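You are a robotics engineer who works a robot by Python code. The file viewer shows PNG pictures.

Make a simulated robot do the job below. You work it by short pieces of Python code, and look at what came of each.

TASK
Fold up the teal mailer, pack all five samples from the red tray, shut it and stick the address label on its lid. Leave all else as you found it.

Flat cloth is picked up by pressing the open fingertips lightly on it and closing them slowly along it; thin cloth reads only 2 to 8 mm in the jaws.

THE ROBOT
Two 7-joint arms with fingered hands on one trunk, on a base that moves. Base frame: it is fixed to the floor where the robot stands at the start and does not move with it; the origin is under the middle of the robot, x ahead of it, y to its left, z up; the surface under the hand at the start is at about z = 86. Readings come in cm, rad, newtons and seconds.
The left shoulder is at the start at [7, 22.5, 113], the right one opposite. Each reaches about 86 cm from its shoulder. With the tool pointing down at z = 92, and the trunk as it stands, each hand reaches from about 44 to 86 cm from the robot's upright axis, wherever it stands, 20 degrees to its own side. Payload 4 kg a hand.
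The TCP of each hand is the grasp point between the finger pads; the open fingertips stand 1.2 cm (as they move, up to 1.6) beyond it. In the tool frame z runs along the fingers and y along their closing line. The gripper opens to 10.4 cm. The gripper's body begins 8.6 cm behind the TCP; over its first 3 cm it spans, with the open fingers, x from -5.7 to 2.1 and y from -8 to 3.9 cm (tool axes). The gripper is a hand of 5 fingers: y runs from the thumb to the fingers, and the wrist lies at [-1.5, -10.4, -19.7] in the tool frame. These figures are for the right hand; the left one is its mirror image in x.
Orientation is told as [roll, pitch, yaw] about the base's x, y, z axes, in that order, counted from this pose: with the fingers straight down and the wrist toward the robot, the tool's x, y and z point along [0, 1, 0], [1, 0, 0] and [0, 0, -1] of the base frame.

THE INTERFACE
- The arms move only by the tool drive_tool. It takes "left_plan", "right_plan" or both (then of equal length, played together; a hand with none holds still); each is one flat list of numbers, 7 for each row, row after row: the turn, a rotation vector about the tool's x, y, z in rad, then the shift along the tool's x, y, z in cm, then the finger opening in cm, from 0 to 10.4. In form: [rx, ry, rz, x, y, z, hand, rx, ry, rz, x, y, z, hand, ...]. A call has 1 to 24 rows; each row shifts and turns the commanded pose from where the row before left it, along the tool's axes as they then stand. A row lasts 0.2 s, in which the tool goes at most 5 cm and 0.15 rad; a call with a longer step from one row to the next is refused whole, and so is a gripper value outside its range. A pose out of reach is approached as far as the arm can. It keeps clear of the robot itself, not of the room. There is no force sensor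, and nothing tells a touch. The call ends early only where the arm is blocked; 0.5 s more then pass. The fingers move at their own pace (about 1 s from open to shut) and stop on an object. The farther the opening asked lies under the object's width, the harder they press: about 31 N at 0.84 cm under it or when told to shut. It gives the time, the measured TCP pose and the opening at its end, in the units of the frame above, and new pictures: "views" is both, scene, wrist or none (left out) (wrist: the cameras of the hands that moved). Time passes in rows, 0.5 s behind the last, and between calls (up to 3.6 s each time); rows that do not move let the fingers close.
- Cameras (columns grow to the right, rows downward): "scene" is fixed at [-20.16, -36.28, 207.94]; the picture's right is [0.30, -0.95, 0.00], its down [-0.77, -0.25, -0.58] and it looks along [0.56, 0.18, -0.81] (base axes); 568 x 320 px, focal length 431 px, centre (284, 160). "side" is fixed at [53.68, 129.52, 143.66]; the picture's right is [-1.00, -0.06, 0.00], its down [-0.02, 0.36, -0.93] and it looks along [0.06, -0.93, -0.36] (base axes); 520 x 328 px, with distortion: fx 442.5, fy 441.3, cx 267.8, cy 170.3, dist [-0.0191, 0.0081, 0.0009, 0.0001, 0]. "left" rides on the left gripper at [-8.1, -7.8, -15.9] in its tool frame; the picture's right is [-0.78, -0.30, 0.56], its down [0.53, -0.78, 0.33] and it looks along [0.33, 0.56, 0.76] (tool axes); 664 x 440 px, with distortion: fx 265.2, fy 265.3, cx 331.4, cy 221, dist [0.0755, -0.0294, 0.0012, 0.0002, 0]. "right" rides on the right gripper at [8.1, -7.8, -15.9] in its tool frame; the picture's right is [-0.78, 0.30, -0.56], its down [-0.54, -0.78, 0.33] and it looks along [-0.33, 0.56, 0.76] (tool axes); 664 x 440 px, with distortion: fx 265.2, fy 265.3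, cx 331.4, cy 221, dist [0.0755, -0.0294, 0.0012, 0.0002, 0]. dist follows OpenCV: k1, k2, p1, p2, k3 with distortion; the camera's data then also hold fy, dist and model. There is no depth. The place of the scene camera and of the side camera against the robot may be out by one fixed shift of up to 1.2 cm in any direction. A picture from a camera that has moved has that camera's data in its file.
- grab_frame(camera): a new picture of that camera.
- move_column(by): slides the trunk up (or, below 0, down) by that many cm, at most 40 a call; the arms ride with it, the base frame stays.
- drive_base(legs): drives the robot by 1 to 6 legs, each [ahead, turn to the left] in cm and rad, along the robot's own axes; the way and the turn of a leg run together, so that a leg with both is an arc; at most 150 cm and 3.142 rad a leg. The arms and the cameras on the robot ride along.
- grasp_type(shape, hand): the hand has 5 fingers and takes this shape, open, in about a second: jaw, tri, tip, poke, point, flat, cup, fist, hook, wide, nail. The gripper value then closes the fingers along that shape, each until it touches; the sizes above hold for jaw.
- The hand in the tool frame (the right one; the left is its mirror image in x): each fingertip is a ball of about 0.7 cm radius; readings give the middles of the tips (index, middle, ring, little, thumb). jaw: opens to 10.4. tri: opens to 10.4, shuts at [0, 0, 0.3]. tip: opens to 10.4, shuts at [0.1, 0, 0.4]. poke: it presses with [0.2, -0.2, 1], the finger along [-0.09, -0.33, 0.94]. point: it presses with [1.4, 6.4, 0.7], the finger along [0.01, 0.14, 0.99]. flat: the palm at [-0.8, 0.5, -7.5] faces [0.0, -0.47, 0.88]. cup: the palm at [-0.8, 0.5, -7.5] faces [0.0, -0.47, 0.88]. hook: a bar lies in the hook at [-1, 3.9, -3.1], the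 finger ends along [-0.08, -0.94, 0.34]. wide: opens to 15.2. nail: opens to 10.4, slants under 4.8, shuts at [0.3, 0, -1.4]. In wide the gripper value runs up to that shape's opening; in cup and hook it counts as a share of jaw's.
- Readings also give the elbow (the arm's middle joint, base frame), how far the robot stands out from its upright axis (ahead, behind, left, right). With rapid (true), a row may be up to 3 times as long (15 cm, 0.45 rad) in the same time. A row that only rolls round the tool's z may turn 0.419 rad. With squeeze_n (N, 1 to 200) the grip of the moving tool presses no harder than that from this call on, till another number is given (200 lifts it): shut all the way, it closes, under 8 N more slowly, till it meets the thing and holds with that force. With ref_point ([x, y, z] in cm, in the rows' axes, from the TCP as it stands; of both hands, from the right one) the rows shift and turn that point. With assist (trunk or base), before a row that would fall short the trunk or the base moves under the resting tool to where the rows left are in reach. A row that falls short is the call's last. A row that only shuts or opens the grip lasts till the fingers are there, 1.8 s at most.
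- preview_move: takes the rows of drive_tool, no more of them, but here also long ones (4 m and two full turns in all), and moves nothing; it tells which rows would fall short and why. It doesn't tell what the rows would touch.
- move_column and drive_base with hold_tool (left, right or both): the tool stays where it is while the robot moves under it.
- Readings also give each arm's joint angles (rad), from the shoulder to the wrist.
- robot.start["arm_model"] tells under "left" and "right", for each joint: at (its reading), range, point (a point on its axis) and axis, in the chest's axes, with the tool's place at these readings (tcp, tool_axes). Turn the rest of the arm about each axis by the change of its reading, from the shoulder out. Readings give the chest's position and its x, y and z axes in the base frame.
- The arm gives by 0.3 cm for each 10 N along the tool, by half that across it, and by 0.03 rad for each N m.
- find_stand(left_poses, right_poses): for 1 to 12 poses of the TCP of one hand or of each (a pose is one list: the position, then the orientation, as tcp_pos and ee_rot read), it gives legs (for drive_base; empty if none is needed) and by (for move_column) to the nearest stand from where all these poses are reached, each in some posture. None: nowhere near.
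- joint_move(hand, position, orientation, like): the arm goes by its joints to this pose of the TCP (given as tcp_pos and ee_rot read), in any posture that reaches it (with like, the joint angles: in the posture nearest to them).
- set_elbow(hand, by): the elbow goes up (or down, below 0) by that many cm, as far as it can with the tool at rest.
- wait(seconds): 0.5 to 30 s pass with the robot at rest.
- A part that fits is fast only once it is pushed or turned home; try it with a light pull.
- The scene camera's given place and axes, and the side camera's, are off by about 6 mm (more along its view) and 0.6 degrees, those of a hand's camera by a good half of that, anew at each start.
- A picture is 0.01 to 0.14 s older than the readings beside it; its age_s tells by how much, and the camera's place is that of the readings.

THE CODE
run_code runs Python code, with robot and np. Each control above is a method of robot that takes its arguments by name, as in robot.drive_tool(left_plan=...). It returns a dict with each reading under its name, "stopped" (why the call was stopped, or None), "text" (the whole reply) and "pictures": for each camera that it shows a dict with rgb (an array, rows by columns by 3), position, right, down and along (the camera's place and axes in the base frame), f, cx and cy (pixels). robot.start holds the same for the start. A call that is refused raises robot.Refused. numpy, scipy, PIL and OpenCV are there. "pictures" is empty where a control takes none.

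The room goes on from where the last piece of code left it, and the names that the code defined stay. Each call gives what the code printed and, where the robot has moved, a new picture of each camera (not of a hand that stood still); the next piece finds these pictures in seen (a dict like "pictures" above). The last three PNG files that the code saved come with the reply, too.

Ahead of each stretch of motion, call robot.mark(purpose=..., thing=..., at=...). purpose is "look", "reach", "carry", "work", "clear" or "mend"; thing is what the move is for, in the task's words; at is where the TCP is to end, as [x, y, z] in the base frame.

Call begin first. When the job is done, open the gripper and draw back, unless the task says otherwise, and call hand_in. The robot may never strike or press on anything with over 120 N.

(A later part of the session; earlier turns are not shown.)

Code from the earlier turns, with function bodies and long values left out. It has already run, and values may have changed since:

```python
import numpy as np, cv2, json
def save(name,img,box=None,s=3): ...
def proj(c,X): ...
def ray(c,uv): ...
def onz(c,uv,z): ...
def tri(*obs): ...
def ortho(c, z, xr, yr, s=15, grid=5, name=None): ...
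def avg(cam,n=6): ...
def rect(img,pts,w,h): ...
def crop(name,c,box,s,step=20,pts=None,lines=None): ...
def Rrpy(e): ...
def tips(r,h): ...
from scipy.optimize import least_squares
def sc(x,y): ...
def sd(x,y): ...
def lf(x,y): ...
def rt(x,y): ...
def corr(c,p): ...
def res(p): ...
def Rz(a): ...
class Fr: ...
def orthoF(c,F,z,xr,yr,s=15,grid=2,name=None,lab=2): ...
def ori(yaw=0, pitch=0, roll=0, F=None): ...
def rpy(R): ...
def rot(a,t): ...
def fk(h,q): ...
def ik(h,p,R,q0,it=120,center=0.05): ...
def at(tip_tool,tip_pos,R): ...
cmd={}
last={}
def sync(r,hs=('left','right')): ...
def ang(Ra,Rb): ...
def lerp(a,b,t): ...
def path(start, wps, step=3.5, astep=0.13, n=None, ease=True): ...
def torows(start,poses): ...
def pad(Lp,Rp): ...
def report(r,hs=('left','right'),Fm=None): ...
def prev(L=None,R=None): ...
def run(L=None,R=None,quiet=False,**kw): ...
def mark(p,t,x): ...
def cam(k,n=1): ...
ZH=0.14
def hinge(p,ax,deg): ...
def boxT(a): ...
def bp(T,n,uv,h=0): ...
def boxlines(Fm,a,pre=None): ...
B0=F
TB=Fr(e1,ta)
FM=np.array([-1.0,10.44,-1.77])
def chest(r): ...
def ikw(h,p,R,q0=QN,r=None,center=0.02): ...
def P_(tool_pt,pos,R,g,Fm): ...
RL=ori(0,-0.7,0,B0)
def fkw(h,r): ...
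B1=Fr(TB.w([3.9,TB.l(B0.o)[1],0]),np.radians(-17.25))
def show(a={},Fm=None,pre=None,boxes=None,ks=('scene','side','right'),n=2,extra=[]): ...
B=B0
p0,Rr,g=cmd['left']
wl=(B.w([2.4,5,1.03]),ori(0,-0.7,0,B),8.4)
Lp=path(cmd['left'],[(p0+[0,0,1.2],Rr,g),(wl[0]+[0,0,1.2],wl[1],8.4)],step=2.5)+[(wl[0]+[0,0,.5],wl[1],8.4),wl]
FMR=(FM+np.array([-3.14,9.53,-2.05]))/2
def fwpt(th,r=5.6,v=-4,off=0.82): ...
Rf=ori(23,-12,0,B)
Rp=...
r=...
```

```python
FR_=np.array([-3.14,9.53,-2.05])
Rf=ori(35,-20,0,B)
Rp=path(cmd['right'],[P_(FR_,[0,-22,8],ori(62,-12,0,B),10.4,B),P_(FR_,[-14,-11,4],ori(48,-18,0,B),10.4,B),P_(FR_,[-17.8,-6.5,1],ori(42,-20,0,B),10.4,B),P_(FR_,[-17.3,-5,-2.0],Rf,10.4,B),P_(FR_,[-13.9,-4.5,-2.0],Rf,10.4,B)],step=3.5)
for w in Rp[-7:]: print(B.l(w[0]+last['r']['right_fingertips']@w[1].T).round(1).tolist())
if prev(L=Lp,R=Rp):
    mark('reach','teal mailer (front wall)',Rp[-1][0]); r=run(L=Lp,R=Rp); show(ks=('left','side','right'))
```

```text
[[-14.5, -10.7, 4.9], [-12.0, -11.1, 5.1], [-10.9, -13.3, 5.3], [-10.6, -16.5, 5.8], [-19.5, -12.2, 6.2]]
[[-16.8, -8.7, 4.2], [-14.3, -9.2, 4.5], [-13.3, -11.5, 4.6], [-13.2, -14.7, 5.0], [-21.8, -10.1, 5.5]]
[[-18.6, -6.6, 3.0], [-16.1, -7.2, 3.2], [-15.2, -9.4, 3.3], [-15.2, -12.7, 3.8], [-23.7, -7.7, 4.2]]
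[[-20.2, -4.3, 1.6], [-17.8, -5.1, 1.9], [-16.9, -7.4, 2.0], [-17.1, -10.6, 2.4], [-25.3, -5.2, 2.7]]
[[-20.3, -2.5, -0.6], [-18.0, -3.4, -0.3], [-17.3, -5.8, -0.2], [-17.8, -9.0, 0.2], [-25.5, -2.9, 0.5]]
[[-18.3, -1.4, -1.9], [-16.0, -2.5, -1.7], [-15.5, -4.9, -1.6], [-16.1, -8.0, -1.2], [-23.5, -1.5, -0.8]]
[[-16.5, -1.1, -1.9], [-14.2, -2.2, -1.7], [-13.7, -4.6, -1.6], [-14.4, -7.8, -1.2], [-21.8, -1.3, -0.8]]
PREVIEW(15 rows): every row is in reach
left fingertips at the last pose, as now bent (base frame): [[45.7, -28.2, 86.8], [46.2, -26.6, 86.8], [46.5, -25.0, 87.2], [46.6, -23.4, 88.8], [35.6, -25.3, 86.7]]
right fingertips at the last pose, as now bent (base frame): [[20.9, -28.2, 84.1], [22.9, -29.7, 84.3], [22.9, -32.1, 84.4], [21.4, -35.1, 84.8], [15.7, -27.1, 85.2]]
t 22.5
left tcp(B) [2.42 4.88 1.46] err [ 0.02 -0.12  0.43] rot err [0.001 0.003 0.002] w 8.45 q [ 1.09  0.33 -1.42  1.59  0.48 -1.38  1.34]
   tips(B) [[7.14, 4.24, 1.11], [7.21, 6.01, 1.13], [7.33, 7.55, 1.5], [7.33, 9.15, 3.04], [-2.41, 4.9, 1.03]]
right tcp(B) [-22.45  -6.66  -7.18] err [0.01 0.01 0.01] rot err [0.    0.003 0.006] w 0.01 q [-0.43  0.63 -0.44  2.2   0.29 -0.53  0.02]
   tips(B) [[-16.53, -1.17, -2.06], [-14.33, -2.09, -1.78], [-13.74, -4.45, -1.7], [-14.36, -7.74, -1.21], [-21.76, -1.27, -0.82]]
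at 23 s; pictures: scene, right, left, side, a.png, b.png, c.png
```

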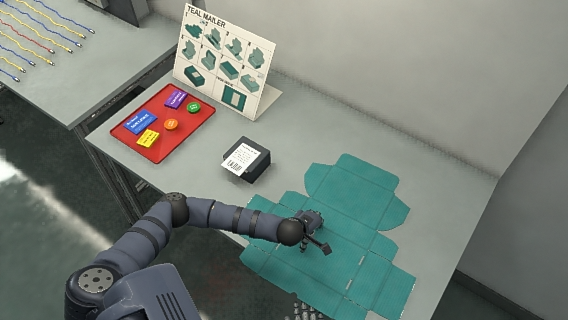

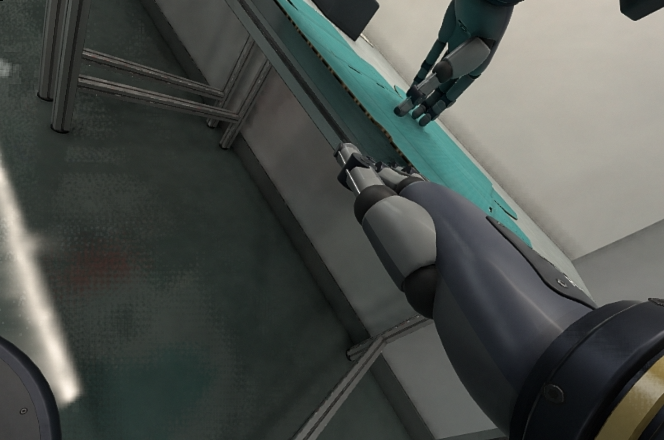

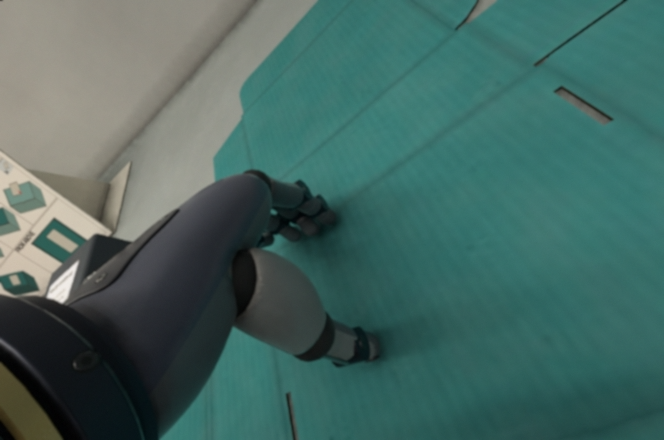

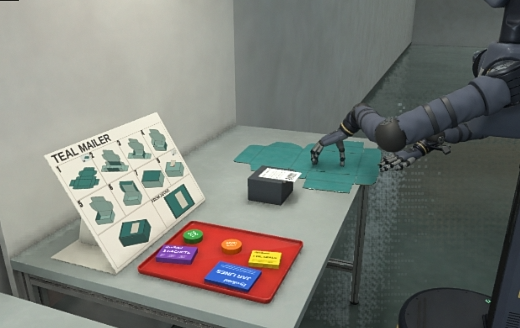

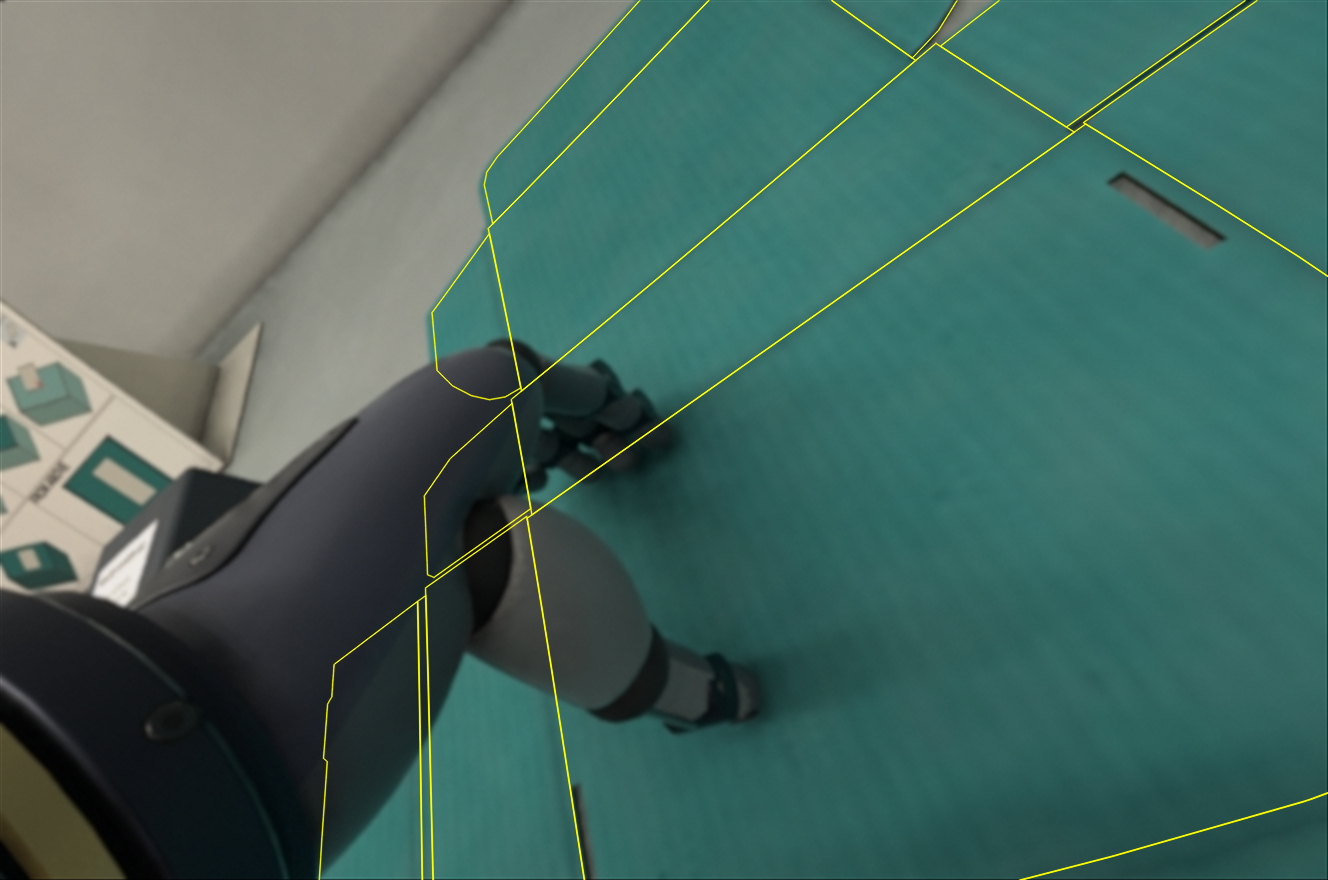

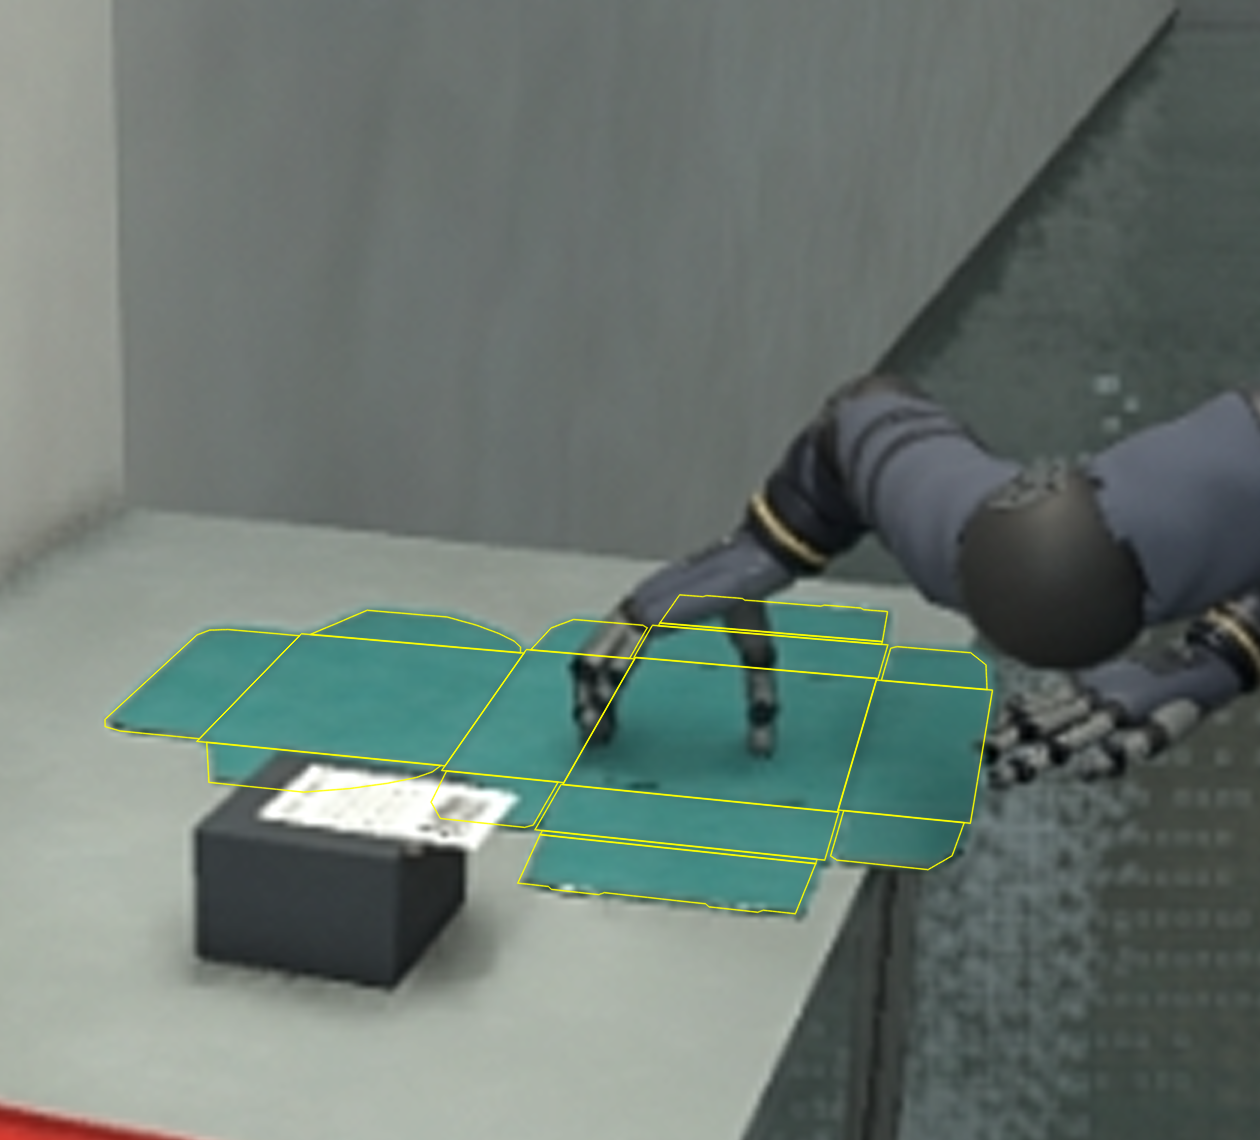

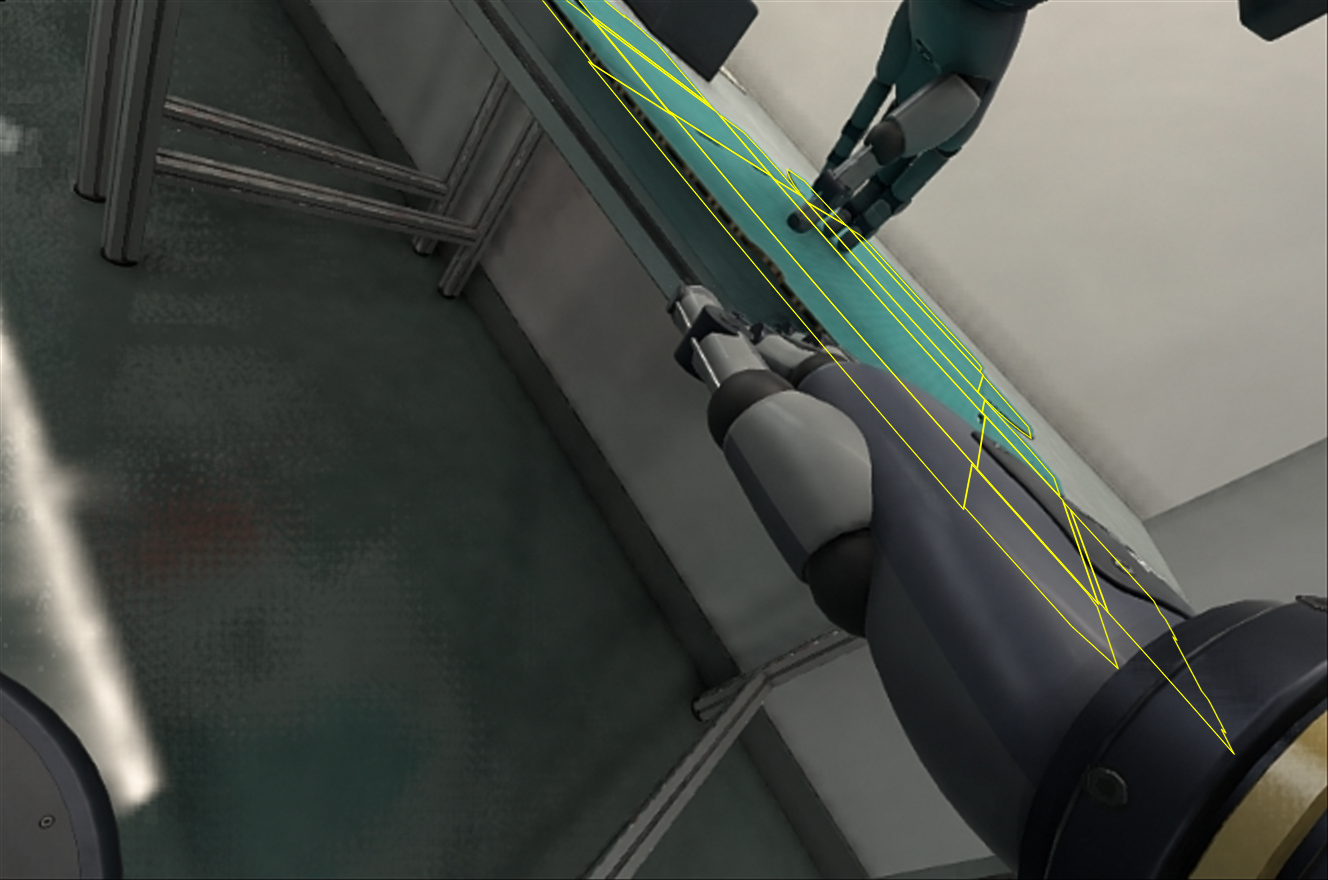

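```python
FLAT=np.array(r['right_fingertips']); print(FLAT)
FR_=FLAT[2]; FM=FLAT[1]
wps=[P_(FR_,[-13.9,-4.5,-0.2],Rf,10.4,B)]+[P_(FR_,fwpt(th,5.4,-4.5),ori(35,-20,0,B),10.4,B) for th in range(20,113,4)]
Rp=path(cmd['right'],wps,step=1.3)
if prev(R=Rp):
    mark('work','teal mailer (fold the front wall up)',Rp[-1][0]); r=run(R=Rp); show({'fw':112},ks=('scene','side','right'))
```

```text
[[ 1.06  9.27 -2.09]
 [-0.96 10.55 -1.93]
 [-3.23  9.75 -2.31]
 [-5.55  7.65 -3.59]
 [ 4.    5.62 -4.72]]
PREVIEW(11 rows): every row is in reach
right fingertips at the last pose, as now bent (base frame): [[27.5, -29.7, 91.1], [29.5, -31.2, 91.4], [29.4, -33.6, 91.4], [28.1, -36.6, 91.9], [22.4, -28.7, 92.3]]
t 25.3
right tcp(B) [-15.68  -6.71  -0.12] err [-0.06 -0.06 -0.07] rot err [0.004 0.008 0.002] w 0.01 q [-0.15  0.61 -0.42  2.26  0.45 -0.81  0.05]
   tips(B) [[-9.56, -1.12, 5.03], [-7.35, -2.32, 5.35], [-7.03, -4.64, 5.53], [-7.77, -7.94, 5.38], [-14.93, -1.36, 6.25]]
at 25 s; pictures: scene, right, side, a.png, b.png, c.png
```

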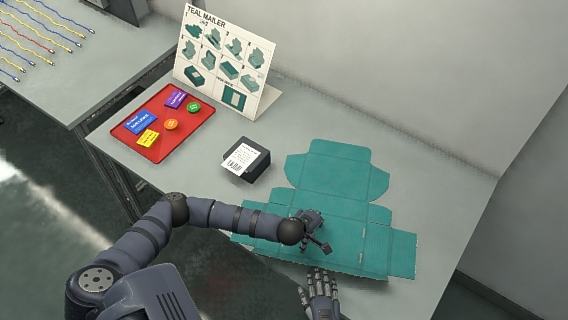

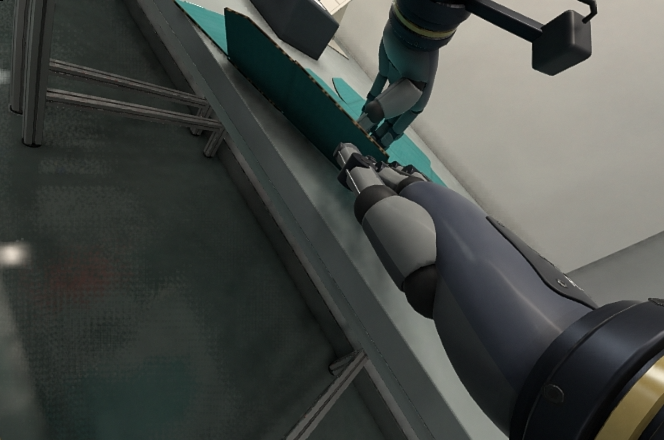

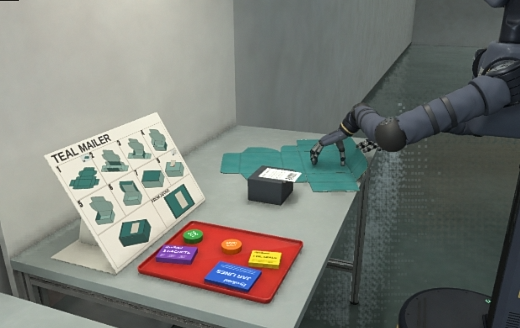

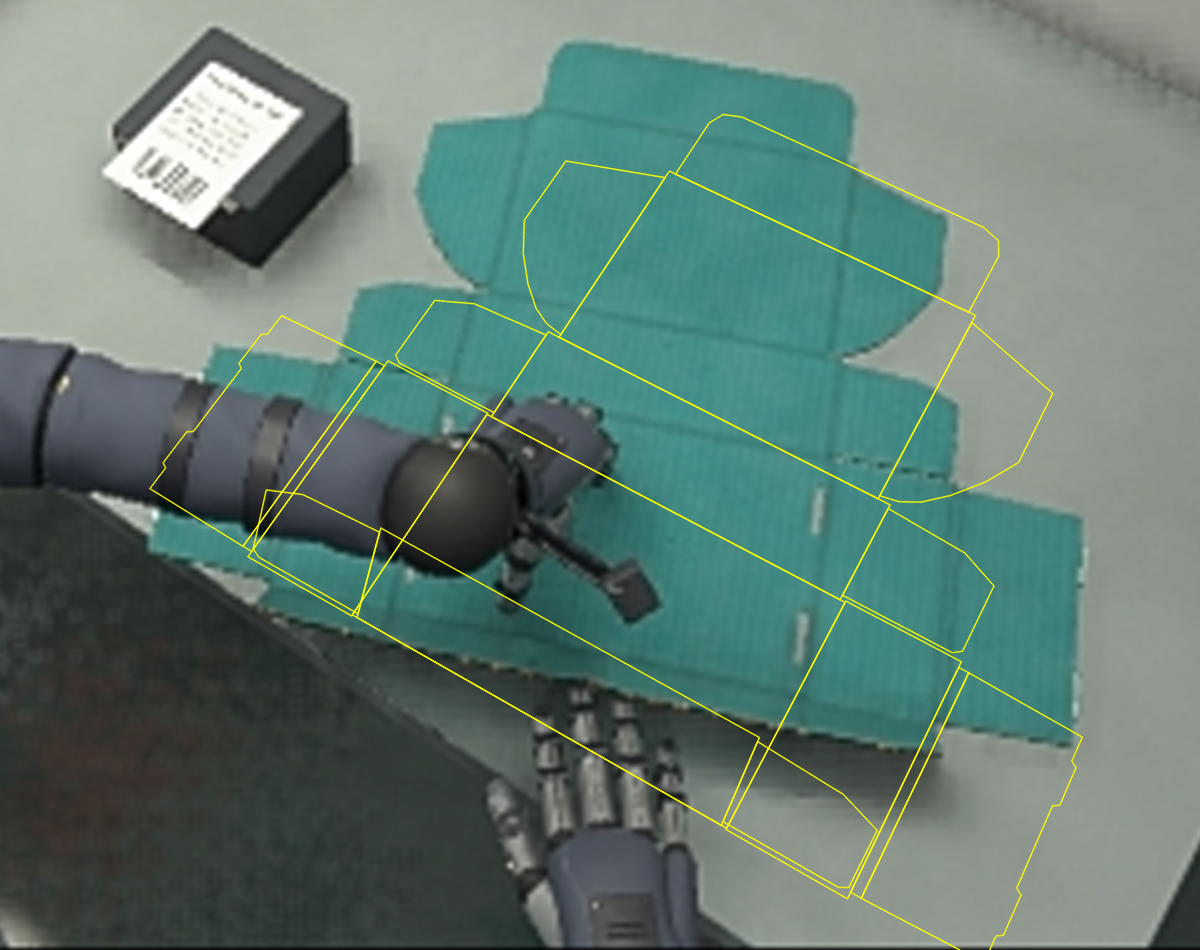

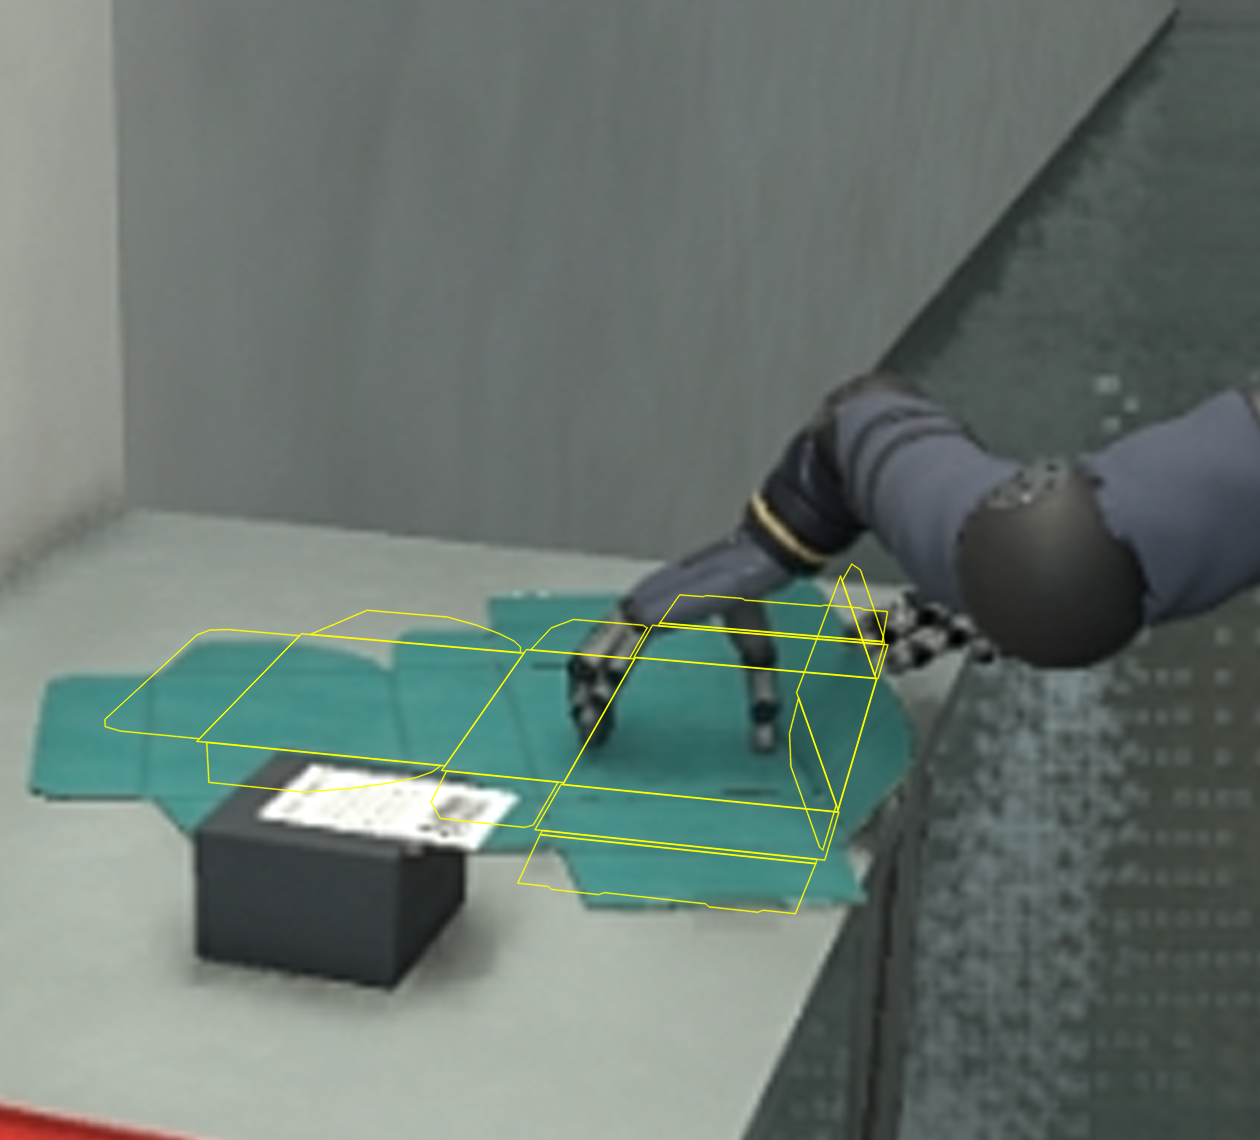

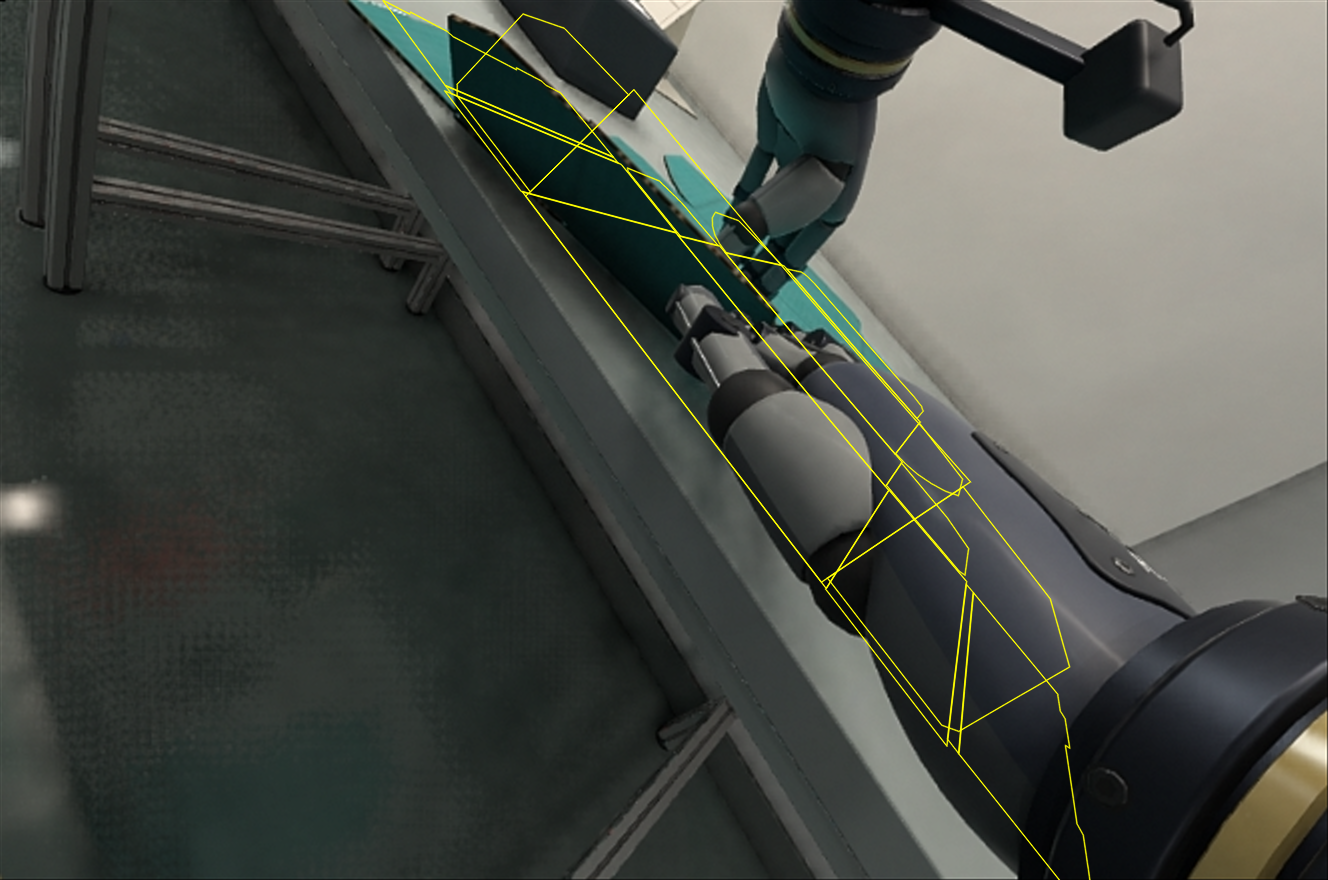

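```python
BX={'scene':((200,130,440,320),5),'side':((215,40,425,230),6),'right':((0,0,664,440),2),'left':((0,0,664,440),2)}
def px(k,x,y,bx=None):
    (x0,y0,_,_),s=bx or BX[k]; return np.array([x0+x/s,y0+y/s])
def fit(kp,free,a0,Fm,fixpose=False,tilt=False):
    # kp: (camera, uv, panel, (u,v))
    def un(p):
        F2=Fm if fixpose else Fr([p[0],p[1],86],p[2])
        a=dict(a0); a.update(dict(zip(free,p[3:]))); return F2,a
    def res(p):
        F2,a=un(p); T=boxT(a)
        return np.concatenate([proj(c,F2.w(bp(T,n,uv,0.08)))-u for c,u,n,uv in kp]+[(p-p0)*1e-3])
    p0=np.r_[Fm.o[:2],Fm.a,[a0.get(k,0) for k in free]]
    s=least_squares(res,p0,loss='soft_l1'); F2,a=un(s.x)
    print('o',F2.o.round(2),'yaw %.1f'%np.degrees(F2.a),'table frame',TB.l(F2.o).round(2),{k:round(float(v),1) for k,v in a.items()},'res',np.abs(s.fun[:2*len(kp)]).reshape(-1,2).max(1).round(1))
    return F2,a
c=last['scene']; d=last['side']; e=last['right']
kp=[(c,px('scene',434,123),'dL',(28.7,18.1)),(c,px('scene',947,215),'dR',(28.7,-18.1)),(c,px('scene',1083,518),'iR',(7.55,-28.1)),(c,px('scene',1070,747),'iR',(-7.55,-28.1)),(c,px('scene',215,345),'iL',(7.55,28.1)),(c,px('scene',148,549),'iL',(-7.55,28.1)),
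(c,px('scene',940,755),'eFR',(-13.9,-20)),(d,px('side',866,900),'iL',(-7.55,28.1)),(d,px('side',586,908),'iL',(7.55,28.1)),(d,px('side',912,762),'eFL',(-13.9,20)),(e,px('right',448,14),'eFL',(-13.9,20))]
B,ANG=fit(kp,['fw'],{'fw':60},B)
report(last['r']); show(ANG,ks=('scene','left','right'))
```

```text
o [ 42.4  -30.59  86.  ] yaw 5.4 table frame [ 16.96 -18.13   0.  ] {'fw': 51.9} res [0.4 0.9 0.4 0.3 0.4 0.3 0.5 0.2 0.3 1.2 0.2]
left tcp(B) [-1.13  4.16  1.39] err [ 0.17 -0.14  0.36] rot err [0.002 0.003 0.004] w 8.5 q [ 1.09  0.33 -1.42  1.59  0.48 -1.38  1.34]
   tips(B) [[3.36, 2.13, 1.07], [3.93, 3.66, 1.08], [4.37, 5.15, 1.43], [4.86, 6.68, 2.97], [-5.95, 5.79, 0.99]]
right tcp(B) [-22.15  -1.13  -0.12] err [-0.07 -0.04 -0.07] rot err [0.006 0.006 0.002] w 0.01 q [-0.15  0.61 -0.42  2.26  0.45 -0.81  0.05]
   tips(B) [[-14.58, 2.26, 5.03], [-12.86, 0.42, 5.35], [-13.29, -1.88, 5.53], [-15.03, -4.78, 5.38], [-19.75, 3.72, 6.25]]
at 25 s; pictures: a.png, b.png, c.png
```

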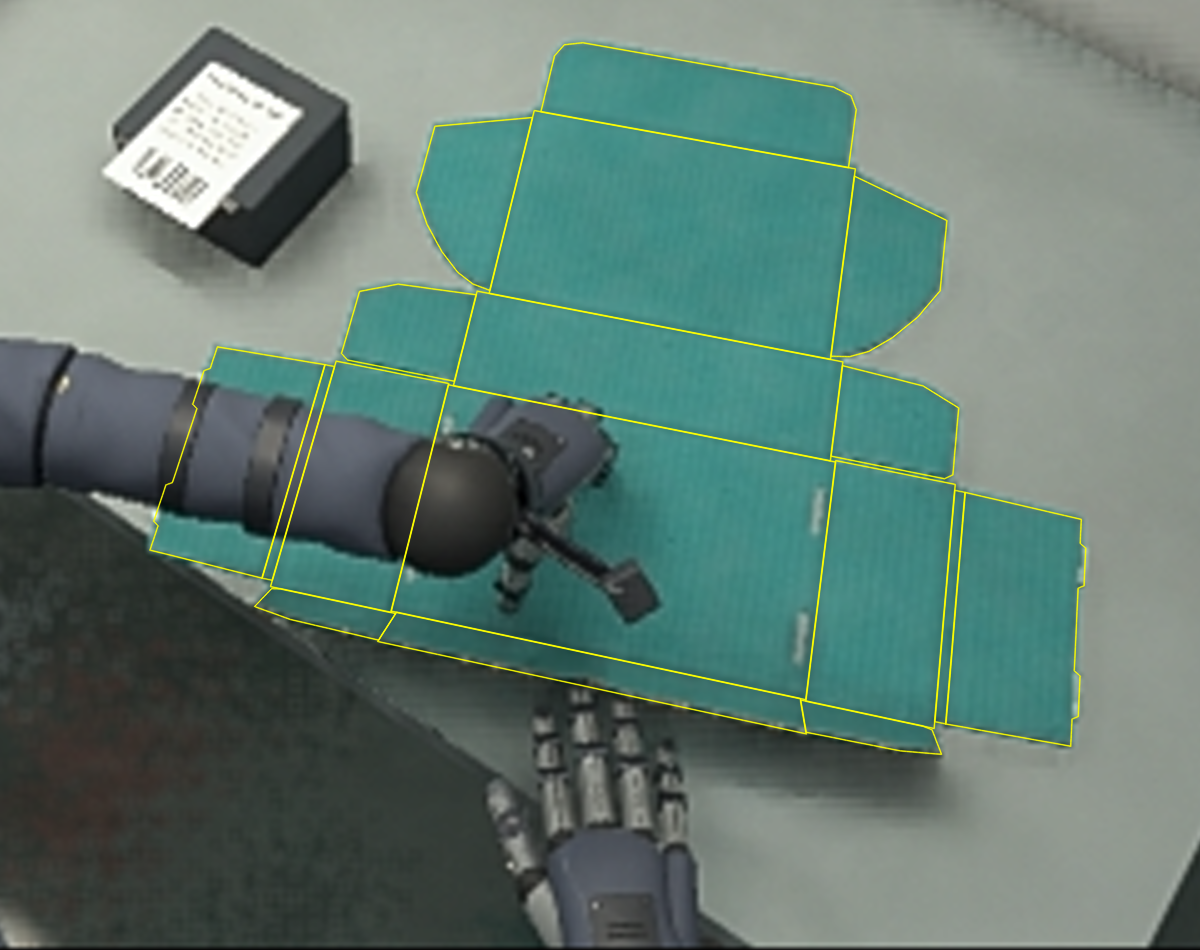

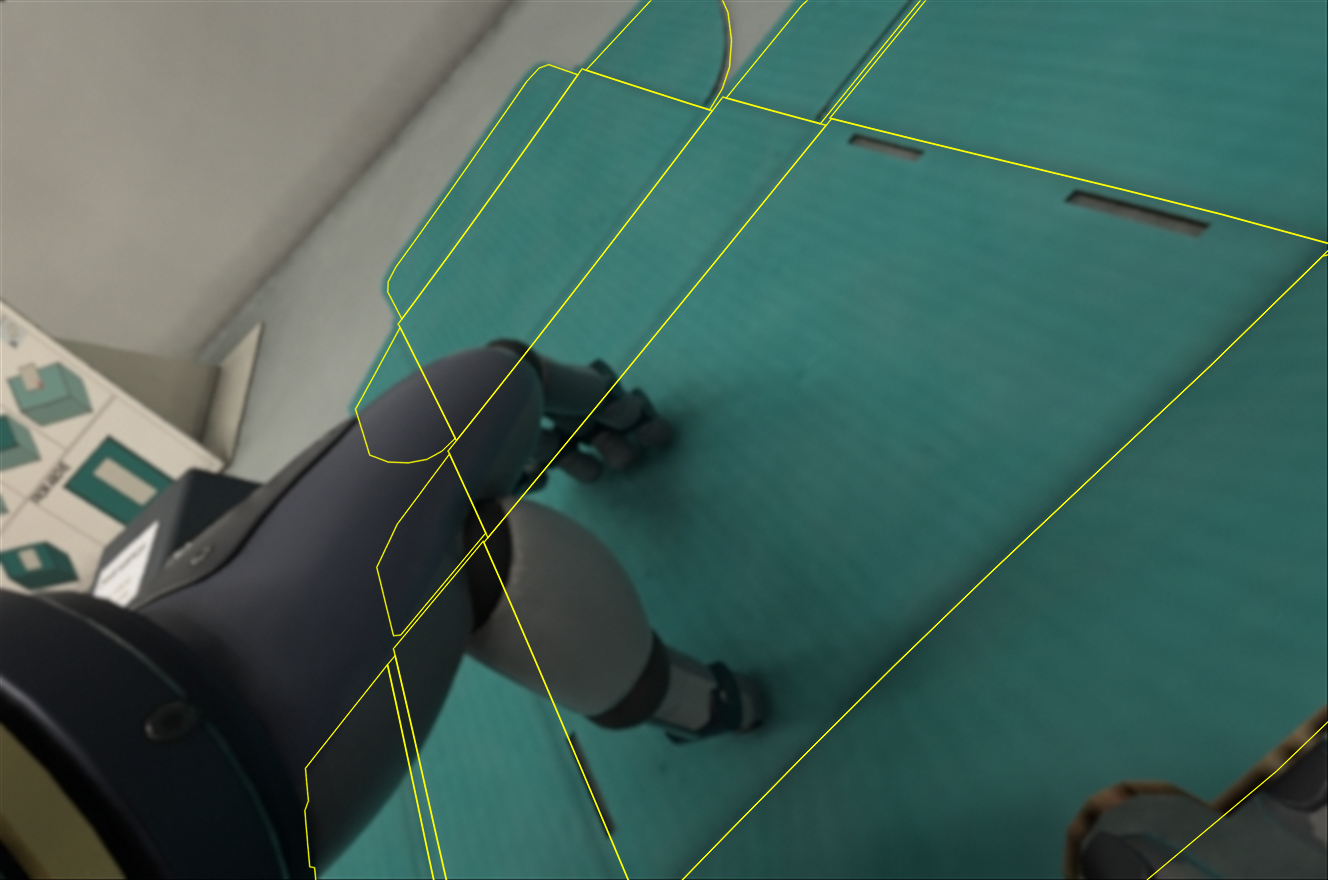

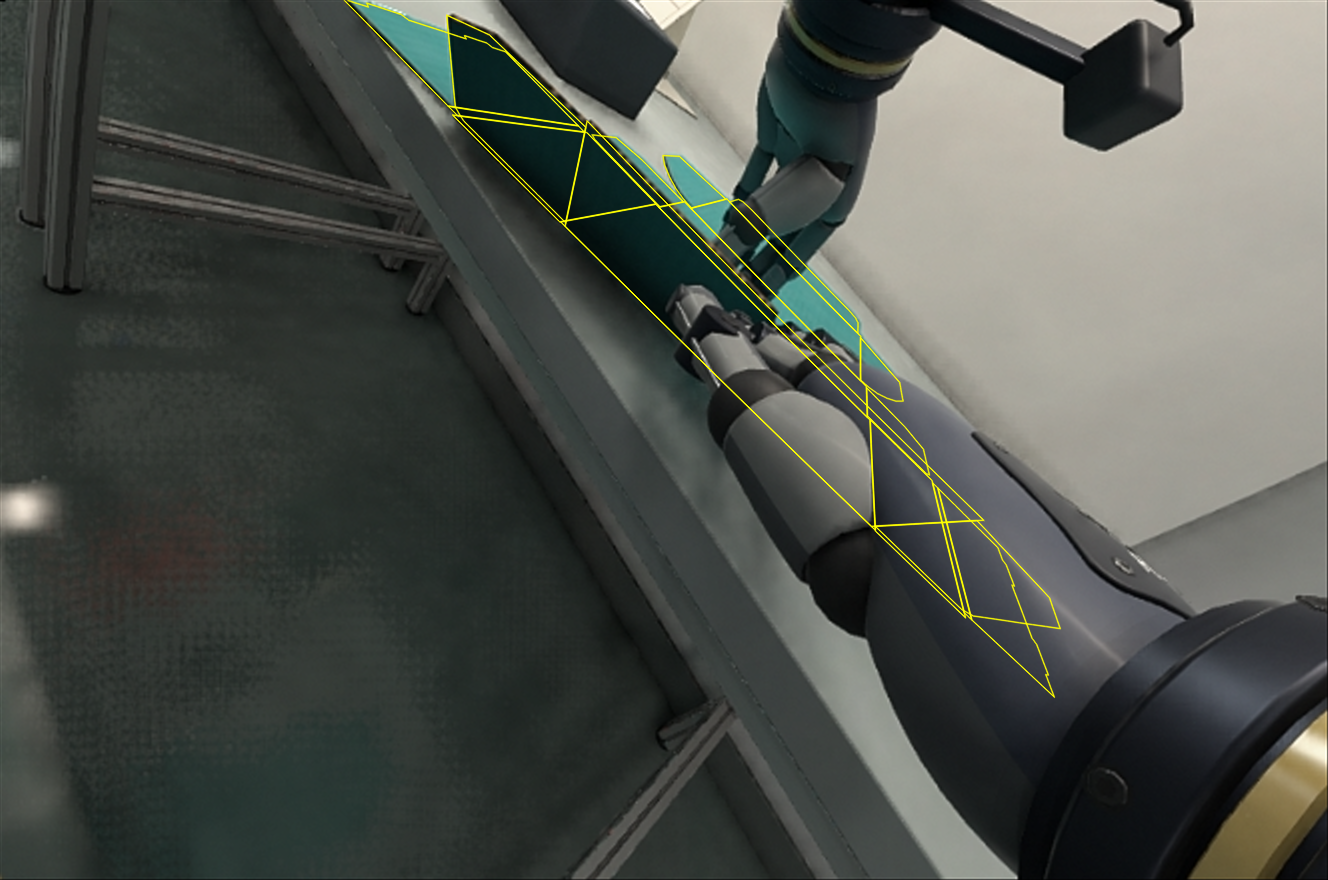

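```python
FMR=(FLAT[1]+FLAT[2])/2
p0,Rr,g=cmd['left']
wl=(B.w([2.2,0,0.55]),ori(0,-0.7,0,B),8.4)
Lp=path(cmd['left'],[(p0+[0,0,1.2],Rr,g),(wl[0]+[0,0,1.7],wl[1],8.4)],step=2.5)+[(wl[0]+[0,0,.9],wl[1],8.4),(wl[0]+[0,0,.4],wl[1],8.4),wl]
Rf=ori(20,-20,0,B)
p0,Rr,g=cmd['right']
Rp=path(cmd['right'],[(p0+B.R@[-1.2,0,-1.2],Rr,g),P_(FMR,fwpt(22,5.3,0),Rf,10.4,B)],step=1.2)
if prev(L=Lp,R=Rp):
    mark('mend','teal mailer (hold the slipped blank anew)',wl[0]); r=run(L=Lp,R=Rp); print(r['left_fingertips']); show({'fw':30},ks=('scene','side','right'))
```

```text
PREVIEW(7 rows): every row is in reach
left fingertips at the last pose, as now bent (base frame): [[49.6, -30.6, 86.3], [49.5, -28.9, 86.3], [49.3, -27.3, 86.7], [49.2, -25.7, 88.2], [39.5, -30.9, 86.3]]
right fingertips at the last pose, as now bent (base frame): [[27.1, -29.2, 87.1], [29.1, -30.7, 87.4], [29.2, -33.1, 87.6], [27.7, -36.2, 87.5], [21.8, -28.5, 88.2]]
t 28.0
left tcp(B) [ 2.2  -0.04  1.38] err [-0.   -0.04  0.83] rot err [-0.004 -0.003  0.008] w 8.68 q [ 1.12  0.09 -1.39  1.22  0.44 -1.48  1.52]
   tips(B) [[7.11, -0.54, 1.1], [7.07, 1.09, 1.07], [7.1, 2.66, 1.43], [7.07, 4.26, 2.97], [-2.78, -0.04, 0.93]]
right tcp(B) [-22.42  -0.91  -4.  ] err [-0.03  0.14  0.1 ] rot err [ 0.002 -0.001 -0.001] w 0.01 q [-0.16  0.65 -0.48  2.14  0.51 -0.65 -0.04]
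   tips(B) [[-15.09, 2.91, 1.2], [-13.26, 1.24, 1.43], [-13.46, -1.22, 1.64], [-15.16, -4.04, 1.6], [-20.35, 4.09, 2.37]]
[[-0.53, 4.9, 0.36], [1.1, 4.87, 0.38], [2.66, 4.92, 0.01], [4.26, 4.93, -1.53], [0.04, -4.99, 0.38]]
at 28 s; pictures: scene, right, left, side, a.png, b.png, c.png
```

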